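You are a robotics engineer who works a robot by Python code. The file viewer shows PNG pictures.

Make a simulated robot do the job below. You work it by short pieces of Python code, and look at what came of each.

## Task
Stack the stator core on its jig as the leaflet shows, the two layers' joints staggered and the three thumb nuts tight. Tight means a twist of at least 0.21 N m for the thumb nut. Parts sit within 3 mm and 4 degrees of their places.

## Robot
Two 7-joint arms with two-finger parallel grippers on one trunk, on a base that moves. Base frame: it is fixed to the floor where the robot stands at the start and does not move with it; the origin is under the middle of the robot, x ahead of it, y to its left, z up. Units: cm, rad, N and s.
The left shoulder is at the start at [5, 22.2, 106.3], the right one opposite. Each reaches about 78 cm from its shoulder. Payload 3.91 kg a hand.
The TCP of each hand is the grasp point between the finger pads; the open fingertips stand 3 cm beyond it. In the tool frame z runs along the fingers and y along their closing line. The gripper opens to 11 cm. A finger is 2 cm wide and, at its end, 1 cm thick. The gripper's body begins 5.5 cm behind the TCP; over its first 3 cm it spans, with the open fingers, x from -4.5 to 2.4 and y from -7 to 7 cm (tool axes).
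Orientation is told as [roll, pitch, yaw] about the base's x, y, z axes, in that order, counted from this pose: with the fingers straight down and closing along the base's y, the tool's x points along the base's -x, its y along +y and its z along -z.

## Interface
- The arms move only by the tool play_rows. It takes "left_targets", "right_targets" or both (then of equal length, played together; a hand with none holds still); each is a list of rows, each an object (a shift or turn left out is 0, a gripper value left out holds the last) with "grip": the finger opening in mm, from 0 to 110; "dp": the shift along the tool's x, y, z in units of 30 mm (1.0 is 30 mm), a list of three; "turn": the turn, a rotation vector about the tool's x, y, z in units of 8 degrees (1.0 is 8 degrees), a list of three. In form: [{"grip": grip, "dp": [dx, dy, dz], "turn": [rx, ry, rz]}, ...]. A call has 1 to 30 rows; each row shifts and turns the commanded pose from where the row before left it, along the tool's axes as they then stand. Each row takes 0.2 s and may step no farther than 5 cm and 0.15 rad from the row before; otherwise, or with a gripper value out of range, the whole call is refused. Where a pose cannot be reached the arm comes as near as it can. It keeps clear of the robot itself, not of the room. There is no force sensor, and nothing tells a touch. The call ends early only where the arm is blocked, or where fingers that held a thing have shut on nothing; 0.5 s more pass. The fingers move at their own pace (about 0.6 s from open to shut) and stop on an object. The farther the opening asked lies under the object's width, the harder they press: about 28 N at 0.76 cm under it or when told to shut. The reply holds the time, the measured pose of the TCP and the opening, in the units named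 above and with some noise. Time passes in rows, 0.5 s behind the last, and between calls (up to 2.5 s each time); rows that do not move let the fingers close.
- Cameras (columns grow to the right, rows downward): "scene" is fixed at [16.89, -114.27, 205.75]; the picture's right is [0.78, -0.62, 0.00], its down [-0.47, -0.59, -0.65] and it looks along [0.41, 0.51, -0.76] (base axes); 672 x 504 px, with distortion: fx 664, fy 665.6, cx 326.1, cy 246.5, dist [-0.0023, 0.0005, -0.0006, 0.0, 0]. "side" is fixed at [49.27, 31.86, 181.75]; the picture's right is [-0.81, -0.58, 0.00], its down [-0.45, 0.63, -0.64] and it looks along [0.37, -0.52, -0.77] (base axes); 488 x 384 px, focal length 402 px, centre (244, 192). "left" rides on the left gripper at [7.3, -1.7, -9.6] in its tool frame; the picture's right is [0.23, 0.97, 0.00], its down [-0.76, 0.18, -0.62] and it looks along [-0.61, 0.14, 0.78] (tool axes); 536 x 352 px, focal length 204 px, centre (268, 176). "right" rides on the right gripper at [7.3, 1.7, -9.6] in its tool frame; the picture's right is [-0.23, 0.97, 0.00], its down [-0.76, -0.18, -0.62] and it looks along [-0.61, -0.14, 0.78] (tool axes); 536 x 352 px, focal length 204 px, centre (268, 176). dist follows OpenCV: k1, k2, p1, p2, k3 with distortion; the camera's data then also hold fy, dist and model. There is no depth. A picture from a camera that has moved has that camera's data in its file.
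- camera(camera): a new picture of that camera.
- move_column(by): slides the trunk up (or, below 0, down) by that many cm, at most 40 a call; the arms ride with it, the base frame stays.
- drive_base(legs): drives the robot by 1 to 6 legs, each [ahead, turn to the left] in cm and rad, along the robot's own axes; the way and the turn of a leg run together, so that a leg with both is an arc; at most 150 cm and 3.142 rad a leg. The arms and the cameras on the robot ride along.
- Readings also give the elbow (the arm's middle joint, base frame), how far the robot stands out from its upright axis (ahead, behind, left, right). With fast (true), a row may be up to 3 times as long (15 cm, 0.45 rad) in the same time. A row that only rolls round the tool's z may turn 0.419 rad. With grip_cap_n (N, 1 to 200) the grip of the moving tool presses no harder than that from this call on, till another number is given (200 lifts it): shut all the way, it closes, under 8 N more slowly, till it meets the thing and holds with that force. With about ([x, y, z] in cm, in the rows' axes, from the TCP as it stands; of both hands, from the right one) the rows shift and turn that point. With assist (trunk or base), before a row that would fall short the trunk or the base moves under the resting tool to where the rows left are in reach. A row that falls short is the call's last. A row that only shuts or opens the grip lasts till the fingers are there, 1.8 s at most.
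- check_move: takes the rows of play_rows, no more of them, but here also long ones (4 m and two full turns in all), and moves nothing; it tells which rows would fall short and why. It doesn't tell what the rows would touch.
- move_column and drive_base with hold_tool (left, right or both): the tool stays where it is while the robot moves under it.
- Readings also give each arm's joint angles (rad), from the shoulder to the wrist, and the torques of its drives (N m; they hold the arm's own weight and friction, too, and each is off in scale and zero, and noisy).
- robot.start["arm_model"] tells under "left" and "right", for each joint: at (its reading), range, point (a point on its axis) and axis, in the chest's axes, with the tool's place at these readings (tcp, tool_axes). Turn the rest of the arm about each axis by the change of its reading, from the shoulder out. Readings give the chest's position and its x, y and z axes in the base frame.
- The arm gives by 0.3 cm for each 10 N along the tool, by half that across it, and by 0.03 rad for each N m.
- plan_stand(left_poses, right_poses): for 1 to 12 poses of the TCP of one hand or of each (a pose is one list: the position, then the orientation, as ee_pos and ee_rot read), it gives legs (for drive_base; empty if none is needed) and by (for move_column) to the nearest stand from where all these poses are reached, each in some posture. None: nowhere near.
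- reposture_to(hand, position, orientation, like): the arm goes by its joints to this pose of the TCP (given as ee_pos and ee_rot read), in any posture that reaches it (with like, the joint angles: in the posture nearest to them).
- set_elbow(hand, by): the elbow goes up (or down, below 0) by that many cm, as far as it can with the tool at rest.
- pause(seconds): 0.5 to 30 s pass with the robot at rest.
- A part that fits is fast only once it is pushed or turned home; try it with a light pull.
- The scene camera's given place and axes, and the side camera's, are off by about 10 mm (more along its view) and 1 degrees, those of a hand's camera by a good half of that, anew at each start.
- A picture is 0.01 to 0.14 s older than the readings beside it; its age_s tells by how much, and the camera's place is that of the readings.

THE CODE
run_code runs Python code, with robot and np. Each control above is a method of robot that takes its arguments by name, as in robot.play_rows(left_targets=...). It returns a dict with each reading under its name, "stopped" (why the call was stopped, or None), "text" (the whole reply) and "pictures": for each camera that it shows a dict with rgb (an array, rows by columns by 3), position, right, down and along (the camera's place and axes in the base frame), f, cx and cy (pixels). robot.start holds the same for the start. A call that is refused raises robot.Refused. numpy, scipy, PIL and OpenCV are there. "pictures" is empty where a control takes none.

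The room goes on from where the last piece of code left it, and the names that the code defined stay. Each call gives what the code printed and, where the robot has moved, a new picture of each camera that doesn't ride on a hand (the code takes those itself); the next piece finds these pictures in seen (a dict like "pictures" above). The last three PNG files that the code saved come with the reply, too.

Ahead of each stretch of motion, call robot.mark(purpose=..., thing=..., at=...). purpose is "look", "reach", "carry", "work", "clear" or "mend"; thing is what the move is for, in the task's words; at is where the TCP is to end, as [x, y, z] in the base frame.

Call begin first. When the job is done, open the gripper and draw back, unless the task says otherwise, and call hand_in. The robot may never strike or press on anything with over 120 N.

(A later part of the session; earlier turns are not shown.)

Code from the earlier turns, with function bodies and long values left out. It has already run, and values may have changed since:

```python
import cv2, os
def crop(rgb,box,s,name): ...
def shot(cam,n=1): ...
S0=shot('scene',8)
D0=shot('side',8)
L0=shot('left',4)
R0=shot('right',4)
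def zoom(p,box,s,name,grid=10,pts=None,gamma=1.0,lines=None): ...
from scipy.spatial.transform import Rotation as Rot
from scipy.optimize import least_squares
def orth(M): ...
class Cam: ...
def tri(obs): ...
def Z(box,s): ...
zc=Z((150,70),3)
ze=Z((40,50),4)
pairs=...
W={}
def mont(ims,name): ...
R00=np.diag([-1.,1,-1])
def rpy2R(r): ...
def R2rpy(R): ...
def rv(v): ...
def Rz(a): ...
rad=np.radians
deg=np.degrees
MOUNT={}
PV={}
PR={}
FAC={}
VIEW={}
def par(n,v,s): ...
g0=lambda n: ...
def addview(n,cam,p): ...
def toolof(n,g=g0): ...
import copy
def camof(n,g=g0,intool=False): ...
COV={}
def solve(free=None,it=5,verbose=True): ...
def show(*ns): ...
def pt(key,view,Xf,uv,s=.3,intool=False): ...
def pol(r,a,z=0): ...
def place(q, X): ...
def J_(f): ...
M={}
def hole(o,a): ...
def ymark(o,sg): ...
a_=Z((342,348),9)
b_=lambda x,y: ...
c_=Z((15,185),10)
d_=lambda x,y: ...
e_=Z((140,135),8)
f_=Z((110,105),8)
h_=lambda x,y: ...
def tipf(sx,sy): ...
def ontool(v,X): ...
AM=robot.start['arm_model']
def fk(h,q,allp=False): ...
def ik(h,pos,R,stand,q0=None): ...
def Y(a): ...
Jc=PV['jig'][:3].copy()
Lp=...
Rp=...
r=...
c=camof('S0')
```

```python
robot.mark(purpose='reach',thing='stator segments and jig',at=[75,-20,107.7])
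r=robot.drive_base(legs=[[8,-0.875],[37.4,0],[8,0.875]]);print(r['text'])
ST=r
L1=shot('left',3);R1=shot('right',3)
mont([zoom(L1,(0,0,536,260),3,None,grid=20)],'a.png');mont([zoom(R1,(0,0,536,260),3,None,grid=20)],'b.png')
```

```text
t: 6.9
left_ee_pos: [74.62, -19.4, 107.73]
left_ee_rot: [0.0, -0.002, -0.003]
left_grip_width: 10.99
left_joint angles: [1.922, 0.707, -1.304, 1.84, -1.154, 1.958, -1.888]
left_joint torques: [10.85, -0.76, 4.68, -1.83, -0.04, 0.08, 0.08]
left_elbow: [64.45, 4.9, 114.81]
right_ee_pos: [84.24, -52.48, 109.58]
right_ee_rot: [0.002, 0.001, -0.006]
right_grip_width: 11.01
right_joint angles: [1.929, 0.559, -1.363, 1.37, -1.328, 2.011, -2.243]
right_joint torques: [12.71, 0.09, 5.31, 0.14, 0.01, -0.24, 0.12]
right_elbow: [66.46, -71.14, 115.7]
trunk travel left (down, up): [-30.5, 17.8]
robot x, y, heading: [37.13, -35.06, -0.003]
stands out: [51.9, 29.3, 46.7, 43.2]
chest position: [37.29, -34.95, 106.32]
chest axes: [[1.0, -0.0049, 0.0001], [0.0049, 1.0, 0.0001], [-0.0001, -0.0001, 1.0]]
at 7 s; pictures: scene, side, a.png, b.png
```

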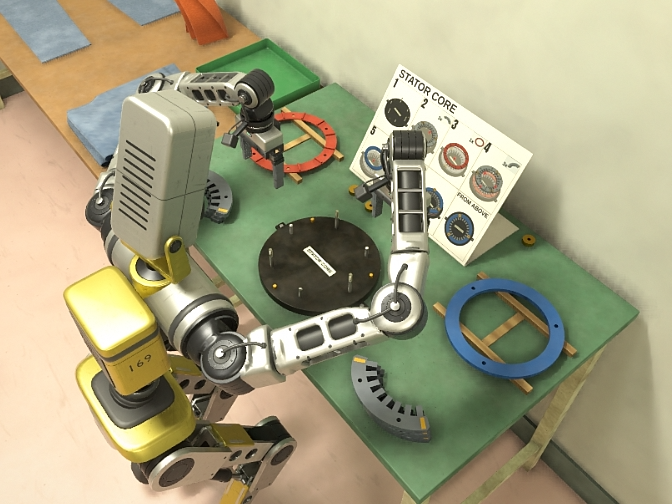

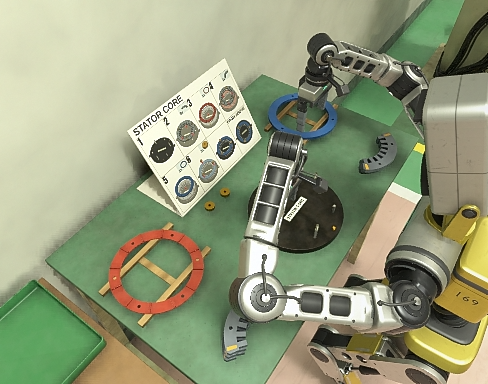

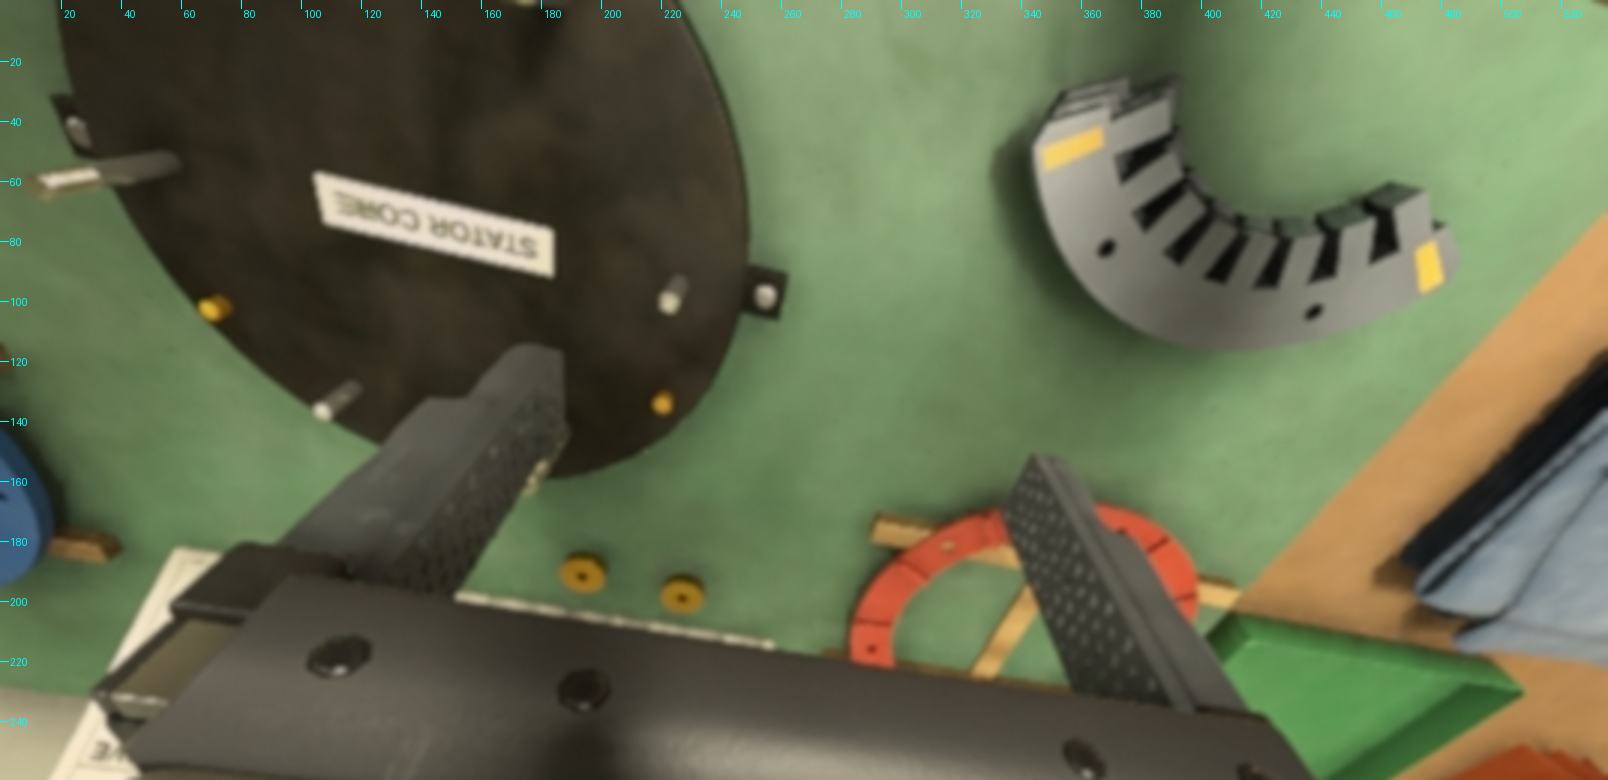

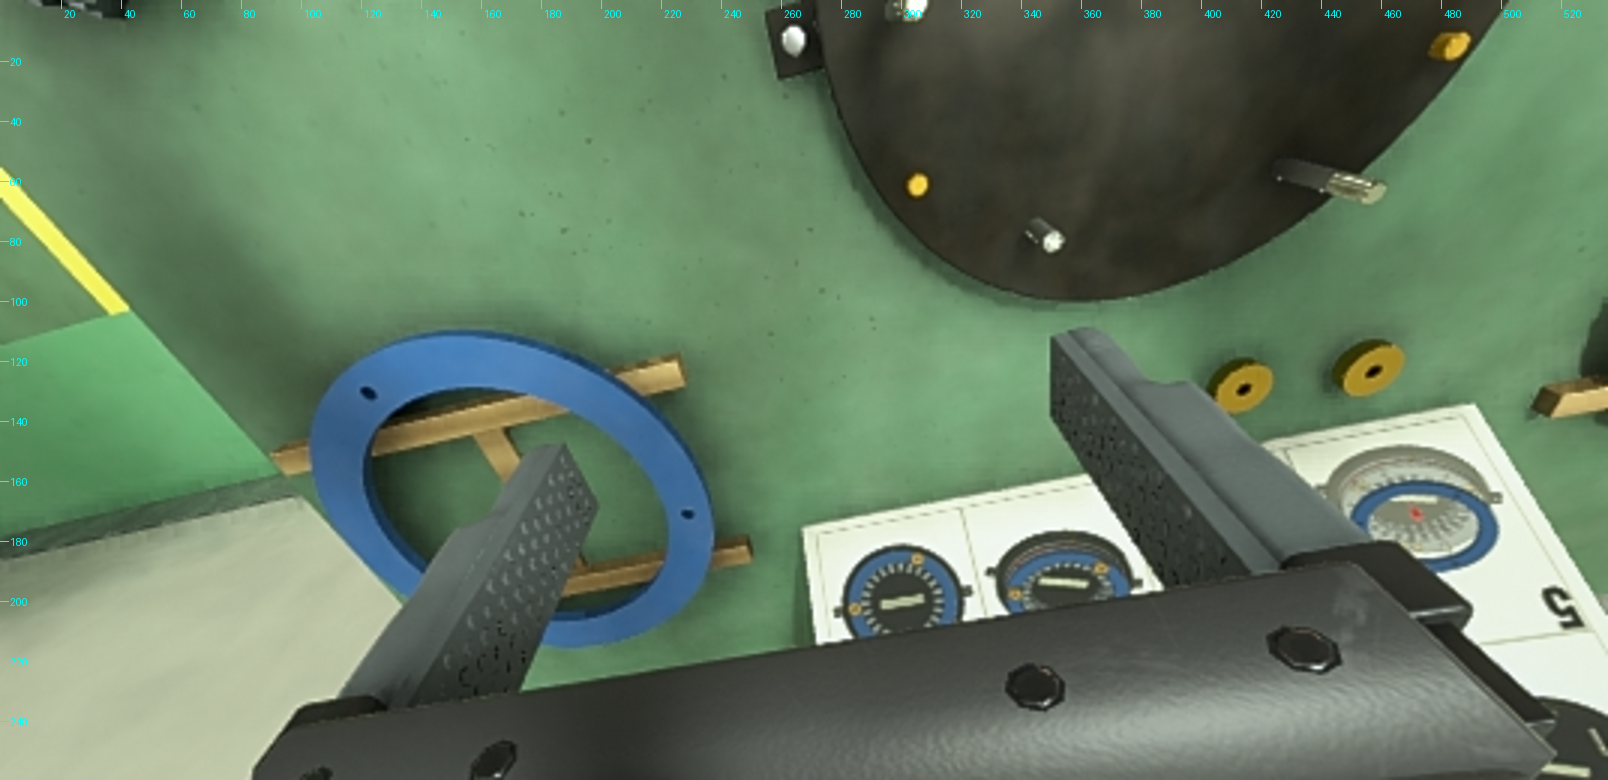

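```python
from scipy.ndimage import map_coordinates, gaussian_filter
addview('L1','left',L1);addview('R1','right',R1)
for v in ('L0','R0','L1','R1'): VIEW[v]['w']=11
z3=Z((0,0),3)
for k,uv in dict(L2=(1106,247),L1=(1314,312),p180=(669,301),p60=(322,410),y150=(662,405),y30=(208,310),nutA=(682,597),nutB=(582,576),r1=(872,649),r6=(947,545),lab1=(555,278),lab2=(554,230),lab3=(313,171),lab4=(323,223),lug180=(766,297)).items(): pt('L1'+k,'L1',M[k],z3(*uv),.5)
for k,uv in dict(b3=(368,393),b1=(687,514),p60=(1052,241),y30=(918,185),y150=(1457,45),nutA=(1373,371),nutB=(1244,389),s120=(1372,192),lug0=(793,40),lfBR=(802,527),lfBL=(1475,403)).items(): pt('R1'+k,'R1',M[k],z3(*uv),.8 if k[0] in 'sl' else .5)
solve();show('left','right','jig','Rb','hj','sL3','sR3','v_R0','v_L0','v_R1','v_L1')
def hull(m,uv): cv2.fillConvexPoly(m,cv2.convexHull(np.round(uv).astype(np.int32)),1)
def mask(v):
    V=VIEW[v];m=np.zeros(V['p']['rgb'].shape[:2],np.uint8)
    if V['cam'] in MOUNT:
        c=camof(v,intool=True);w=V['w']/2
        for s in (1,-1):
            for (x,t0,t1,z0,z1) in ((1.05,1.0,1.1,3,0),(1.1,1.6,2.0,.5,-4.6),(1.4,2.2,2.2,-3.9,-5.5)):
                hull(m,c.proj(np.array([[a*x,s*(w+b*t),z] for a in(1,-1) for b in (0,1) for t,z in((t0,z0),(t1,z1))])))
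        b=np.array([[97,241],[453,186],[520,250],[536,270],[536,352],[0,352],[50,303]]) if V['cam']=='right' else np.array([[96,191],[424,238],[466,298],[510,352],[0,352],[0,290],[38,248]])
        hull(m,b)
    for pl in V.get('occ',[]): hull(m,pl)
    return cv2.dilate(m,np.ones((5,5),np.uint8))
def edges(key,v,Cf,k=2.5,s=.5,thr=6,intool=False,m=None):
    # Cf(g)-> (P,Q): model points and near neighbours along the contour
    c=camof(v,intool=intool);P,Q=Cf(g0);u=c.proj(P);t=c.proj(Q)-u;t/=np.linalg.norm(t,axis=1,keepdims=True);n=np.c_[-t[:,1],t[:,0]]
    im=VIEW[v]['p']['rgb'].astype(float);Hh,Ww=im.shape[:2]
    if m is None: m=mask(v)
    ok=(u[:,0]>3)&(u[:,0]<Ww-4)&(u[:,1]>3)&(u[:,1]<Hh-4)&(((P-c.pos)@c.R[:,2])>1)
    ui=np.clip(np.round(u),0,[Ww-1,Hh-1]).astype(int);ok&=m[ui[:,1],ui[:,0]]==0
    o=np.arange(-k-.6,k+.61,.1);S=u[:,None]+o[None,:,None]*n[:,None]
    pr=np.stack([map_coordinates(gaussian_filter(im[...,j],.5),[S[...,1],S[...,0]],order=3,mode='nearest') for j in range(3)],-1)
    gr=np.linalg.norm(pr[:,12:]-pr[:,:-12],axis=-1)/1.2/1.73;oo=o[6:-6]
    loc=np.zeros_like(gr,bool);loc[:,1:-1]=(gr[:,1:-1]>=gr[:,2:])&(gr[:,1:-1]>=gr[:,:-2])
    sc=gr*loc*np.exp(-.5*(oo/(k*.7))**2);j=sc.argmax(1);ok&=(gr[np.arange(len(j)),j]>thr)&(sc.max(1)>0)
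    tg=(u+oo[j][:,None]*n)[ok];nn=n[ok]
    f=lambda g:((camof(v,g,intool).proj(Cf(g)[0][ok])-tg)*nn).sum(1)/s
    f.rob=1.0;f.tg=tg;FAC[key]=f;return int(ok.sum())
def arc(r,a0,a1,n,z=0,c=(0,0,0)):
    a=np.linspace(a0,a1,n);return pol(r,a,z)+c,pol(r,a+.5,z)+c
def cat(L): return np.vstack([l[0] for l in L]),np.vstack([l[1] for l in L])
def line(a,b,ts):
    a=np.array(a,float);b=np.array(b,float);P=a+np.array(ts)[:,None]*(b-a);return P,P+.01*(b-a)
par('seg',[12.6,9.5,7.4,.58,.42],.4) # Ro,Ri,Rtip,half tooth,hole r
par('ymd',[1.25,.45],.3)
_c={}
def segshape(g):
    key=tuple(np.r_[g('seg'),g('ym'),g('ymd'),g('Rb')])
    if key in _c: return _c[key]
    Ro,Ri,Rt,w,hr=g('seg');L=[arc(Ro,-54,54,28)]
    for a in (-30,30): L.append(arc(hr,0,324,10,0,pol(g('Rb')[0],a)))
    T=cat([line([Rt,w,0],[Ri,w,0],[.25,.7]),line([Rt,-w,0],[Ri,-w,0],[.25,.7]),line([Rt,-w,0],[Rt,w,0],[.5])])
    for a in np.arange(-52.5,53,15): R=Rz(rad(a));L.append((T[0]@R.T,T[1]@R.T))
    L.append(arc(Ri,-45,45,7))
    r0=g('ym')[0];l,w=g('ymd');T=cat([line([r0-l,s*w,.02],[r0+l,s*w,.02],[.15,.38,.62,.85]) for s in(1,-1)]+[line([r0+s*l,-w,.02],[r0+s*l,w,.02],[.4,.6]) for s in(1,-1)])
    for s in(1,-1): R=Rz(rad(s*g('ym')[1]));L.append((T[0]@R.T,T[1]@R.T))
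    if len(_c)>200:_c.clear()
    _c[key]=cat(L);return _c[key]
def on(o,shape): return lambda g:tuple(place(g(o),X) for X in shape(g))
par('jr',14,.5);par('redd',[12.6,9.5,.42],.4);par('blued',[12.6,9.3,.42],.4);par('nutd',[1.6,.4],.3)
def jigshape(g):
    a,b=g('lab');return cat([line([-a,s*b,.05],[a,s*b,.05],np.linspace(.05,.95,8)) for s in(1,-1)]+[line([s*a,-b,.05],[s*a,b,.05],[.25,.5,.75]) for s in(1,-1)]+[arc(g('jr')[0],0,355,72)])
def redshape(g): d=g('redd');return cat([arc(d[0],0,352.5,48),arc(d[1],0,350,36)]+[arc(d[2],0,315,8,0,pol(g('Rb')[0],a)) for a in range(0,360,60)])
def blueshape(g): d=g('blued');return cat([arc(d[0],0,352.5,48),arc(d[1],0,350,36)]+[arc(d[2],0,324,10,0,pol(g('Rb')[0],a)) for a in range(0,360,120)])
def over(v,Cfs,box,s,name=None,intool=False,gamma=1):
    c=camof(v,intool=intool);return zoom(VIEW[v]['p'],box,s,name,pts=np.vstack([c.proj(C(g0)[0]) for C in Cfs]),grid=20,gamma=gamma)
EL=[('S0','jig',jigshape),('D0','jig',jigshape),('L1','jig',jigshape),('R1','jig',jigshape),('S0','sR3',segshape),('D0','sL3',segshape),('S0','sL3',segshape),('L1','sL3',segshape),('R0','sL3',segshape),('R0','sR3',segshape),
('S0','red',redshape),('D0','red',redshape),('L1','red',redshape),('S0','blue',blueshape),('D0','blue',blueshape),('R1','blue',blueshape)]
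for k in (2.5,1.3):
    print([edges(v+o+'e',v,on(o,sh),k) for v,o,sh in EL]);solve(it=3)
show('left','right','jig','Rb','hj','sL3','sR3','red','blue','seg','ym','ymd','jr','redd','blued','nutA','nutB','v_R0','v_L0','v_R1','v_L1')
over('L1',[on('sL3',segshape)],(330,15,500,125),8,'a.png');over('D0',[on('red',redshape)],(95,220,215,330),10,'b.png');over('R1',[on('blue',blueshape)],(90,100,260,225),8,'c.png')
```

```text
cost 62.8 n 269 step 0.0013
left [0.1079, 0.2014, -0.0935, 0.0094, -0.0013, -0.0006] +- [0.055, 0.065, 0.085, 0.004, 0.003, 0.002]
right [-0.0209, 0.2075, 0.3435, -0.0059, 0.0008, 0.006] +- [0.037, 0.056, 0.081, 0.003, 0.002, 0.002]
jig [77.5594, -36.1299, 86.7394, -1.5797] +- [0.082, 0.063, 0.125, 0.002]
Rb [11.0328] +- [0.028]
hj [5.9441, 2.8193, 0.7517, 12.6255, 15.2684, -1.0138] +- [0.091, 0.064, 0.064, 0.035, 0.058, 0.116]
sL3 [61.9955, -0.6708, 88.4231, -0.0326] +- [0.086, 0.084, 0.116, 0.004]
sR3 [73.7033, -71.5339, 88.4164, 3.1649] +- [0.11, 0.123, 0.118, 0.003]
v_R0 [0.0295, 0.0434, -0.0133, -0.0, -0.0002, 0.0003] +- [0.061, 0.061, 0.062, 0.001, 0.002, 0.001]
v_L0 [-0.0103, -0.0111, -0.0154, 0.0, 0.0, -0.0] +- [0.067, 0.069, 0.068, 0.002, 0.002, 0.002]
v_R1 [0.0231, 0.0226, 0.0303, -0.0002, -0.0001, 0.0004] +- [0.063, 0.064, 0.06, 0.001, 0.002, 0.001]
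v_L1 [-0.043, -0.0576, -0.0069, 0.0003, 0.0003, -0.0009] +- [0.059, 0.059, 0.058, 0.002, 0.002, 0.002]
[94, 94, 54, 32, 119, 118, 119, 106, 55, 117, 131, 132, 35, 114, 114, 88]
cost 282.4 n 1791 step 0.0368
[94, 94, 56, 32, 118, 118, 119, 105, 57, 117, 132, 132, 36, 114, 114, 88]
cost 255.5 n 1795 step 0.0014
left [0.1223, 0.1408, -0.1194, 0.0052, -0.0022, -0.0007] +- [0.038, 0.049, 0.083, 0.002, 0.002, 0.002]
right [-0.0218, 0.2444, 0.3287, -0.0038, 0.0008, 0.0064] +- [0.031, 0.047, 0.078, 0.002, 0.002, 0.001]
jig [77.5679, -36.1242, 86.7168, -1.5798] +- [0.069, 0.05, 0.107, 0.002]
Rb [11.0242] +- [0.023]
hj [5.9798, 2.8589, 0.7982, 12.6168, 15.2579, -0.9818] +- [0.073, 0.041, 0.039, 0.033, 0.056, 0.102]
sL3 [62.0429, -0.6606, 88.4171, -0.0332] +- [0.073, 0.07, 0.106, 0.002]
sR3 [73.6888, -71.509, 88.4136, 3.1655] +- [0.094, 0.097, 0.108, 0.002]
red [97.9692, 2.2943, 86.4745, -1.2317] +- [0.108, 0.085, 0.115, 0.002]
blue [97.2752, -74.8932, 87.1693, 1.3867] +- [0.117, 0.109, 0.113, 0.002]
seg [12.536, 9.5382, 7.3816, 0.6314, 0.3643] +- [0.028, 0.027, 0.023, 0.009, 0.011]
ym [11.088, 54.0119] +- [0.027, 0.066]
ymd [1.2077, 0.4161] +- [0.019, 0.011]
jr [14.1739] +- [0.027]
redd [12.5683, 9.5688, 0.3593] +- [0.029, 0.026, 0.016]
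blued [12.5485, 9.5977, 0.3922] +- [0.028, 0.024, 0.015]
nutA [99.6202, -22.7964, 86.2852] +- [0.109, 0.079, 0.122]
nutB [99.0541, -29.7524, 86.2828] +- [0.108, 0.077, 0.122]
v_R0 [0.0544, 0.0546, 0.0117, -0.0, -0.0008, 0.0002] +- [0.059, 0.058, 0.056, 0.001, 0.002, 0.001]
v_L0 [-0.0073, -0.0107, -0.0144, 0.0, 0.0, -0.0] +- [0.066, 0.068, 0.068, 0.002, 0.002, 0.002]
v_R1 [0.0592, 0.0214, 0.0407, -0.0, 0.0004, 0.0003] +- [0.061, 0.062, 0.052, 0.001, 0.002, 0.001]
v_L1 [-0.1073, -0.0676, -0.0422, 0.0004, 0.0003, -0.0011] +- [0.053, 0.05, 0.053, 0.002, 0.002, 0.002]
at 7 s; pictures: a.png, b.png, c.png
```

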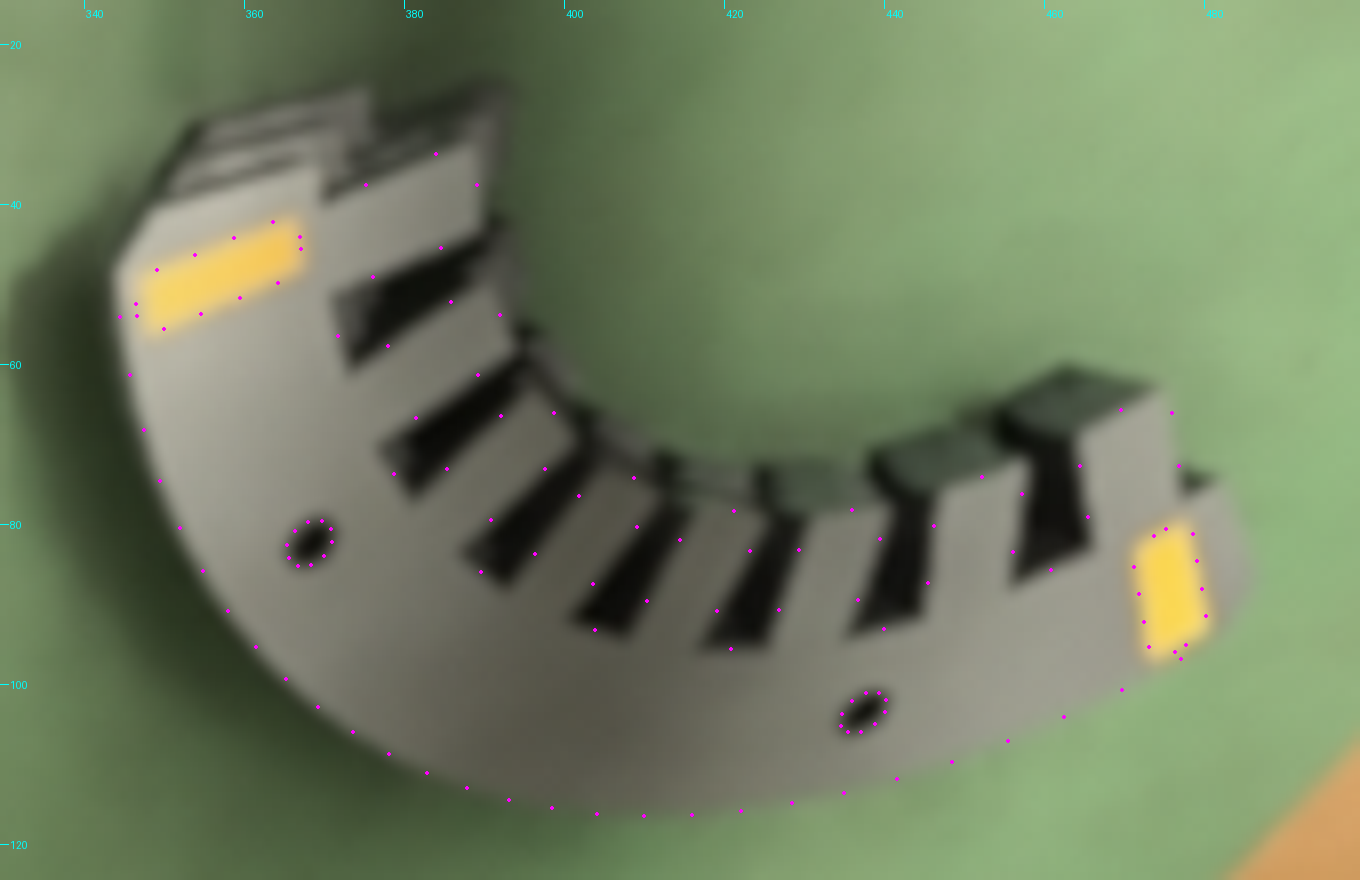

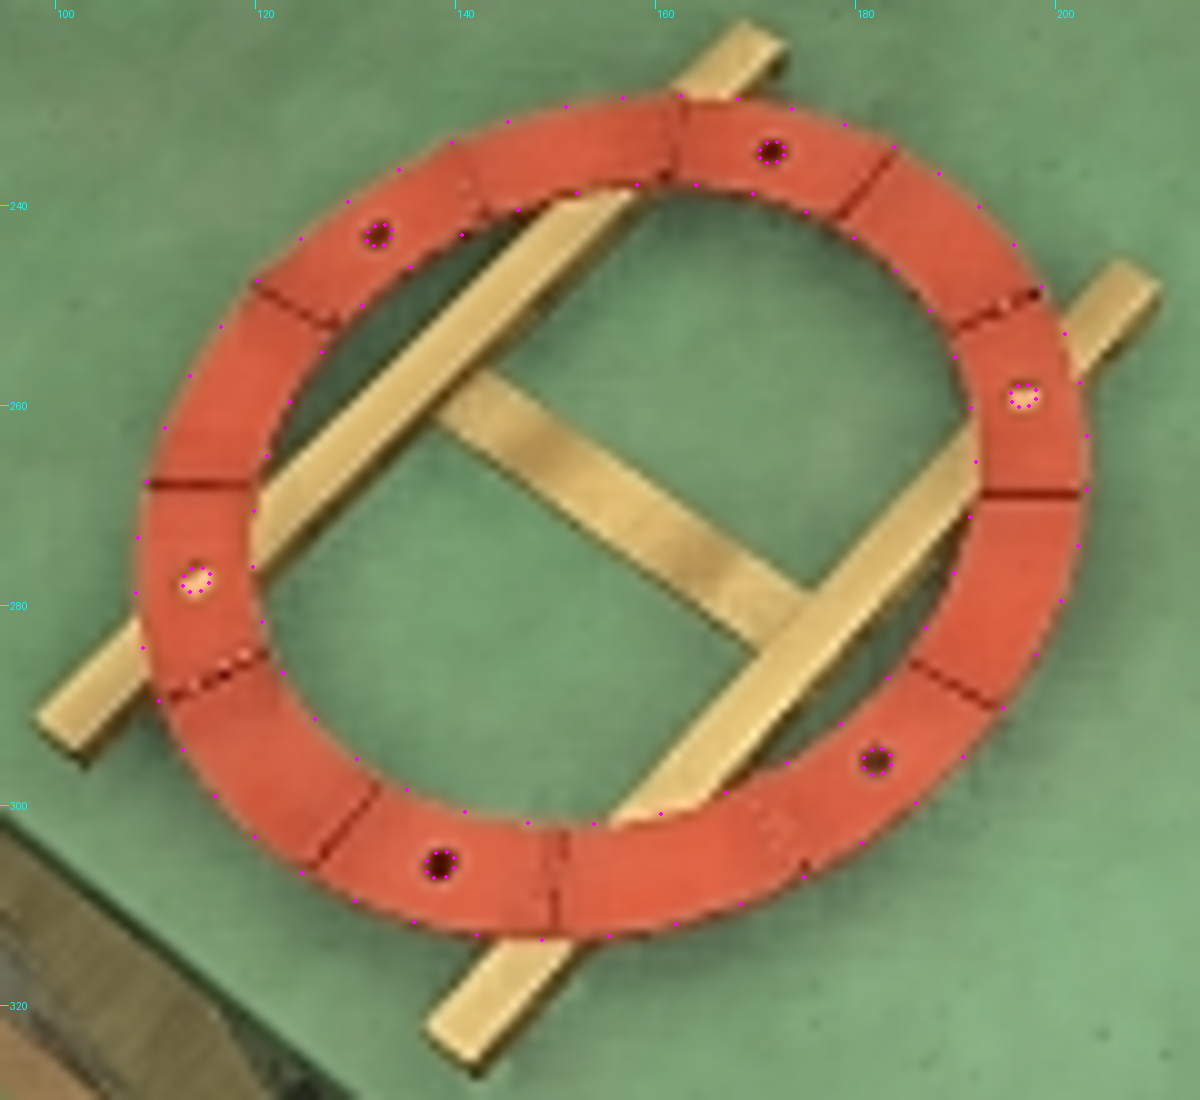

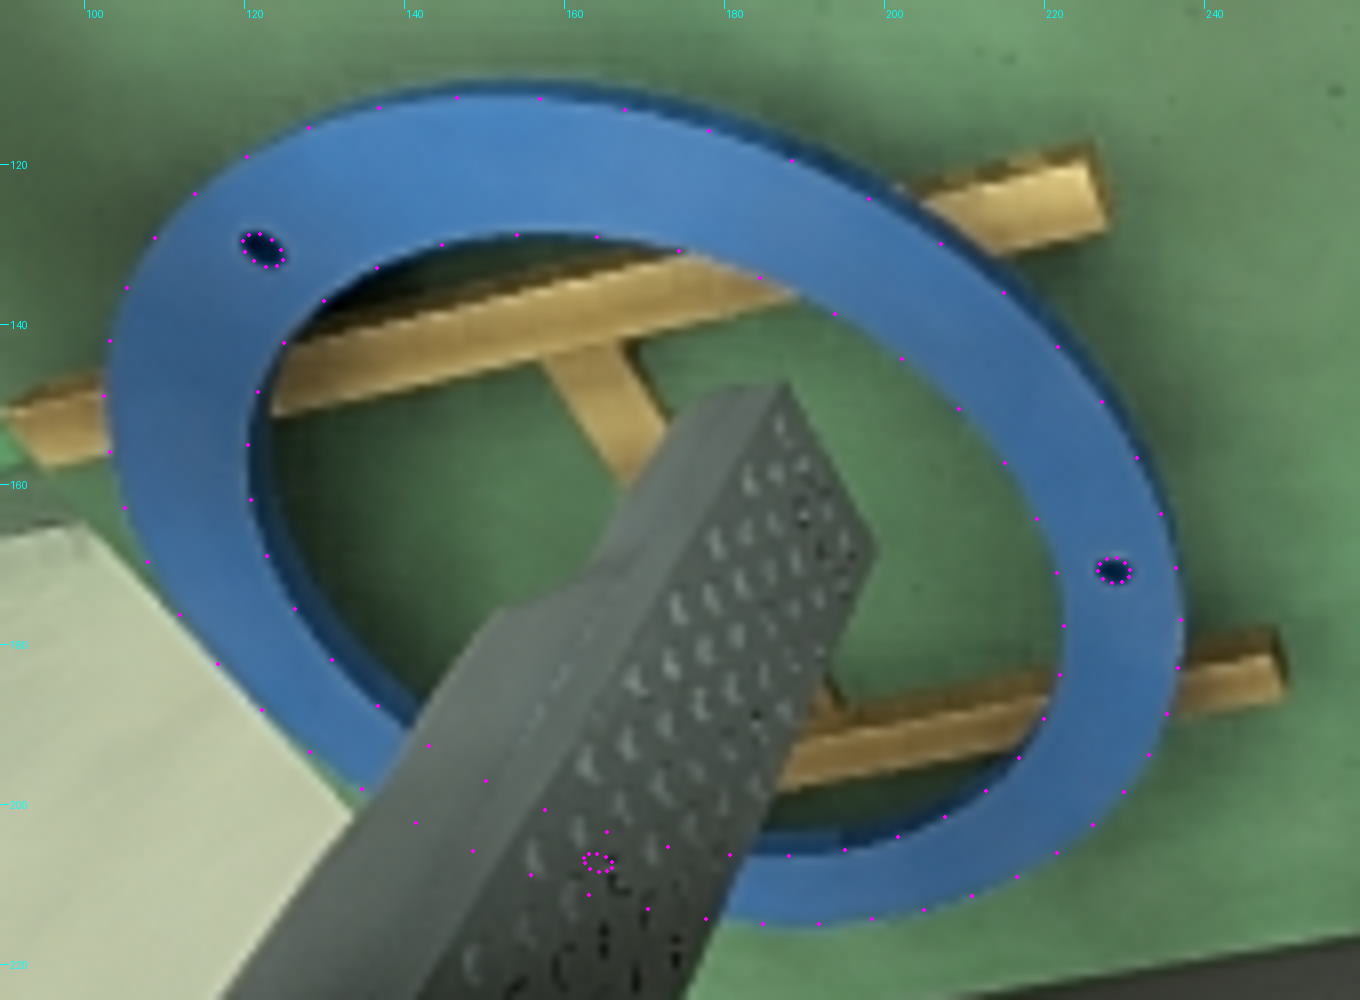

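```python
PR['Rb']=(np.array([11.]),np.array([.01]));solve(it=2)
def circ(v,C,r,n=24,intool=False): return camof(v,intool=intool).proj(np.array(C)+pol(r,np.linspace(0,360,n+1)))
def pinpos(a,z=0): return place(PV['jig'],pol(11,a,z))
def zc_(v,X,hw,s,**k):
    u=camof(v).proj(X).round().astype(int);return zoom(VIEW[v]['p'],(u[0]-hw,u[1]-hw,u[0]+hw,u[1]+hw),s,None,**k)
mont([zc_('R1',pinpos(120,3),25,14,gamma=.6,pts=np.vstack([circ('R1',pinpos(120,z),.35,10) for z in (0,3.5,6)])),zc_('R1',pinpos(60,1.5),15,20,gamma=.6,pts=np.vstack([circ('R1',pinpos(60,z),.35,10) for z in (0,2.85)]))],'a.png')
def segat(o,dz): return lambda g:tuple(X+[0,0,dz] for X in on(o,lambda g:arc(12.5,-54,54,28))(g))
mont([over('S0',[segat('sR3',z) for z in (0,-1.2,-2.4,-3.6)],(345,380,440,450),9),over('R0',[segat('sR3',z) for z in (0,-1.2,-2.4,-3.6)],(20,185,115,245),9)],'b.png')
mont([zc_('R1',PV['nutA'],18,14,pts=np.vstack([circ('R1',PV['nutA']+[0,0,z],1.6) for z in (0,-1.2)])),zc_('S0',PV['nutB'],14,18,pts=np.vstack([circ('S0',PV['nutB']+[0,0,z],1.6) for z in (0,-1.2)])),zoom(S0,(480,350,530,390),12,None,pts=np.vstack([circ('S0',PV['blue'][:3]+[0,0,z],12.5,120) for z in (0,-.8)]))],'c.png')
```

```text
cost 255.3 n 1795 step 0.0022
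at 7 s; pictures: a.png, b.png, c.png
```

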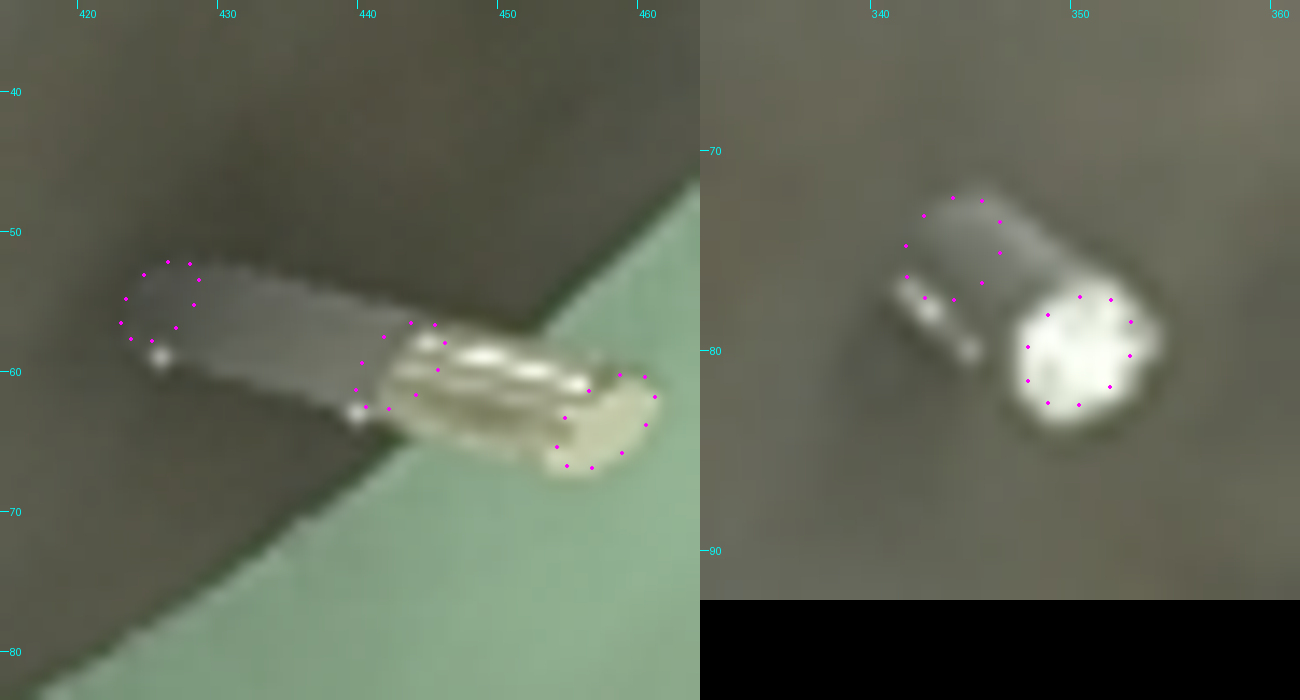

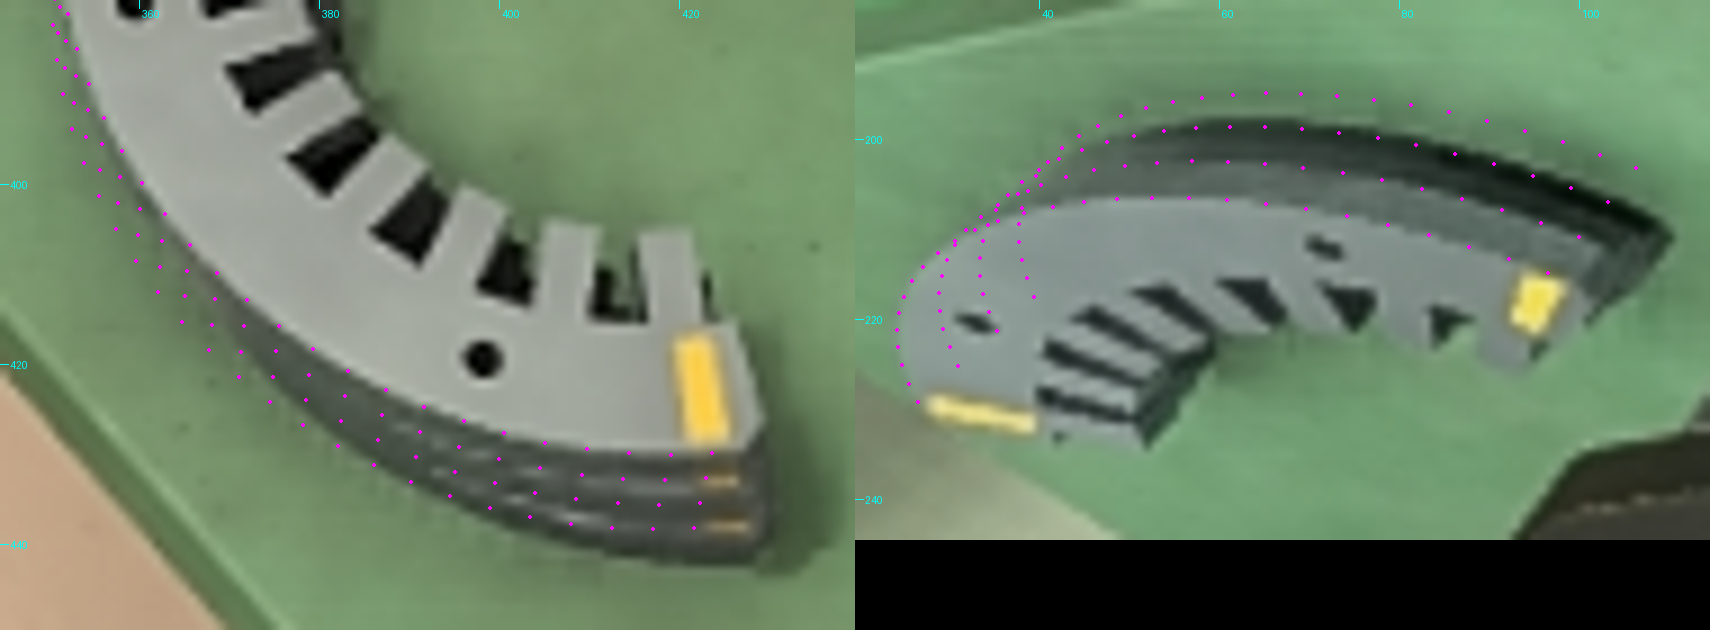

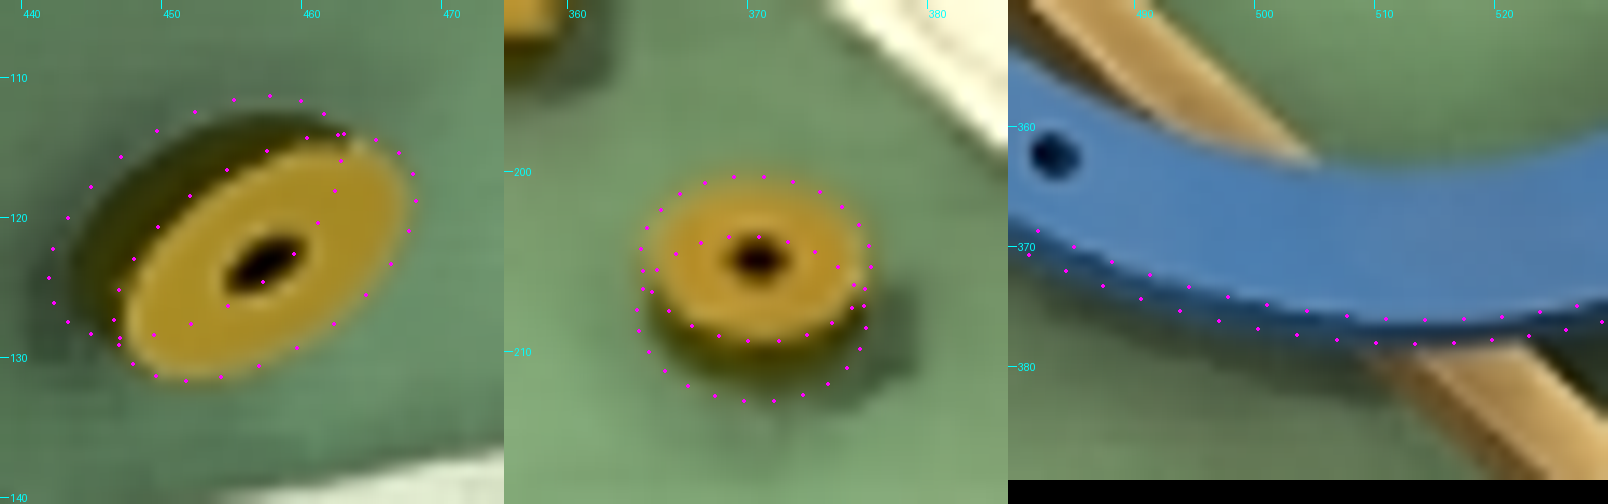

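```python
def S2R(s): return rv([s[4],s[5],0])@Y(s[3])
def R2S(p,R,yaw0=0):
    z=-R[:,2];ax=np.cross([0,0,1],z);n=np.linalg.norm(ax);t=ax/max(n,1e-12)*np.arctan2(n,z[2]);y=deg(R2rpy(rv(-t)@R)[2]);y=yaw0+(y-yaw0+180)%360-180
    return np.r_[p,y,t[:2]]
CMD={h:np.r_[ST[h+'_ee_pos'],-0.25,0,0,110.] for h in('left','right')}
def wp(prev,p=None,yaw=None,tilt=None,g=None,dz=0,z=None):
    s=prev.copy()
    if p is not None: s[:len(p)]=p
    if z is not None: s[2]=z
    s[2]+=dz
    if yaw is not None: s[3]=yaw
    if tilt is not None: s[4:6]=tilt
    if g is not None: s[6]=g
    return s
def traj(h,ws,v=3.5,w=7.5,n=None,sm=3):
    S=[CMD[h]]
    for x in ws: S.append(wp(S[-1],**x))
    S=np.array(S);d=np.diff(S,axis=0)
    T=np.maximum.reduce([np.linalg.norm(d[:,:3],axis=1)/v,np.hypot(d[:,3],deg(np.linalg.norm(d[:,4:6],axis=1)))/w,np.full(len(d),1e-3)]);T=np.r_[0,np.cumsum(T)]
    m=int(np.ceil(T[-1]-1e-6)) if n is None else n-sm+1
    if n is None and m<=1: sm=1
    tt=np.linspace(0,T[-1],m+1);X=np.stack([np.interp(tt,T,S[:,j]) for j in range(7)],1)
    X=np.vstack([X[:1]]*(sm-1)+[X]+[X[-1:]]*(sm-1));X=np.array([X[i:i+sm].mean(0) for i in range(len(X)-sm+1)])
    return X
def torows(X):
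    rows=[]
    for a,b in zip(X[:-1],X[1:]):
        Ra,Rb=S2R(a),S2R(b);r=dict(dp=(Ra.T@(b[:3]-a[:3])/3).round(6).tolist(),turn=(deg(Rot.from_matrix(Ra.T@Rb).as_rotvec())/8).round(6).tolist())
        if abs(b[6]-a[6])>1e-6: r['grip']=float(round(b[6],1))
        rows.append(r)
    # opening changes in steps of at least 4 mm
    last=X[0][6];idx=[i for i,r in enumerate(rows) if 'grip' in r]
    for i in idx:
        gv=rows[i]['grip']
        if abs(gv-X[-1][6])<4: gv=rows[i]['grip']=float(round(X[-1][6],1))
        if abs(gv-last)<4: del rows[i]['grip']
        else: last=gv
    return rows
def brief(r,hs=('left','right')):
    print('t',r['t'],'stopped',r['stopped'],'chest',r['chest position'])
    for h in hs:
        s=R2S(r[h+'_ee_pos'],rpy2R(r[h+'_ee_rot']),CMD[h][3])
        print(h,s[:4].round(2),'err',(s-CMD[h][:6]).round(3),'w',r[h+'_grip_width'],'\n   q',r[h+'_joint angles'],'tq',r[h+'_joint torques'])
LOG=[]
def play(Xs,check=False,**kw):
    global ST
    a={h+'_targets':torows(X) for h,X in Xs.items()}
    if check: print(len(list(a.values())[0]),robot.check_move(**a)['text']);return
    r=robot.play_rows(**a,**kw);ST=r
    for h,X in Xs.items(): CMD[h]=X[-1].copy()
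    LOG.append(({h:CMD[h].copy() for h in CMD},{k:v for k,v in r.items() if k!='pictures'}))
    brief(r,Xs.keys())
    if r['stopped']: print(r['text'])
    return r
def go(left=None,right=None,v=3.5,w=7.5,sm=3,**kw):
    W_={h:x for h,x in(('left',left),('right',right)) if x is not None}
    Xs={h:traj(h,x,v,w,sm=sm) for h,x in W_.items()}
    if len(Xs)>1:
        n=max(max(len(X) for X in Xs.values())-1,sm);Xs={h:traj(h,x,v,w,n,sm=sm) for h,x in W_.items()}
    return play(Xs,**kw)
def seggrasp(o,h,dz=0):
    q=PV[o];y=deg(q[3])+90;y0=90 if h=='left' else -90
    return dict(p=place(q[:4],[9.95,0,2.1+dz]),yaw=y0+(y-y0+180)%360-180)
aL=[dict(**seggrasp('sL3','left',3.5),g=72)];aR=[dict(**seggrasp('sR3','right',3.5),g=72)]
print(aL,aR);go(aL,aR,check=True)
```

```text
[{'p': array([71.986, -1.03 , 94.068]), 'yaw': np.float64(88.09784058717469), 'g': 72}] [{'p': array([ 63.718, -71.682,  94.065]), 'yaw': np.float64(-88.62878106717312), 'g': 72}]
14 every row is in reach
at 7 s; pictures: scene, side
```

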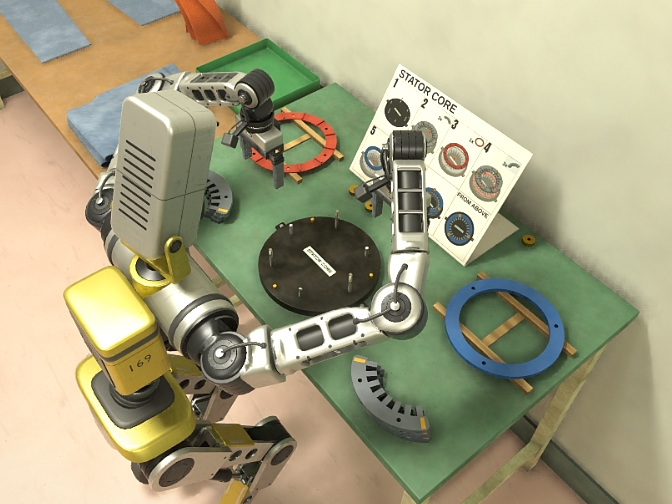

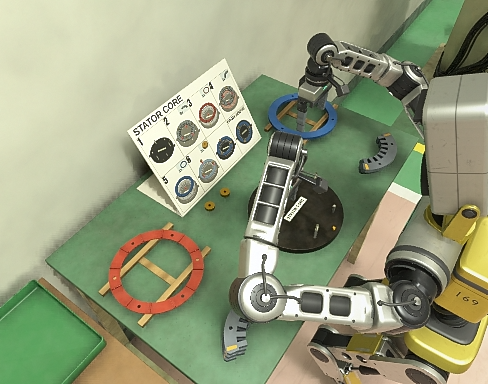

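```python
def mark(p,t,at): robot.mark(purpose=p,thing=t,at=[float(round(x,1)) for x in at[:3]])
NV={'left':1,'right':1}
def look(h,n=3):
    NV[h]+=1;v=h[0].upper()+str(NV[h]);addview(v,h,shot(h,n));V=VIEW[v];V['w']=ST[h+'_grip_width'];V['cmd']=CMD[h].copy()
    e=np.array(ST[h+'_ee_pos']);Re=rpy2R(ST[h+'_ee_rot']);V['ee']=(e,Re);V['st']={k:x for k,x in ST.items() if k!='pictures'}
    print(v,'cam-derived minus ee',(V['tool'][0]-e).round(2),Rot.from_matrix(V['tool'][1]@Re.T).as_rotvec().round(4))
    return v
mark('reach','stator segments',aL[0]['p'])
go(aL,aR)
vL=look('left');vR=look('right')
over(vL,[on('sL3',segshape)],(60,0,480,250),4,'a.png');over(vR,[on('sR3',segshape)],(60,0,480,250),4,'b.png')
```

```text
t 10.2 stopped None chest [37.32, -34.97, 106.31]
left [72.02 -1.2  93.99 88.18] err [ 0.034 -0.17  -0.078  0.08  -0.004 -0.001] w 7.19 
   q [1.887, 1.398, -1.674, 2.108, -1.415, 1.717, -0.88] tq [6.91, -2.56, 5.21, -0.88, -0.11, 0.04, 0.05]
right [ 63.66 -71.55  94.05 -88.64] err [-0.058  0.132 -0.015 -0.008  0.001  0.001] w 7.2 
   q [2.03, 1.7, -1.717, 2.334, -1.393, 1.834, -0.937] tq [3.78, -3.59, 4.68, 0.2, -0.05, -0.15, 0.06]
L2 cam-derived minus ee [ 0.07  0.03 -0.05] [ 0.001 -0.001 -0.   ]
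R2 cam-derived minus ee [-0.05 -0.1  -0.  ] [-0.002  0.001  0.002]
at 10 s; pictures: scene, side, a.png, b.png
```

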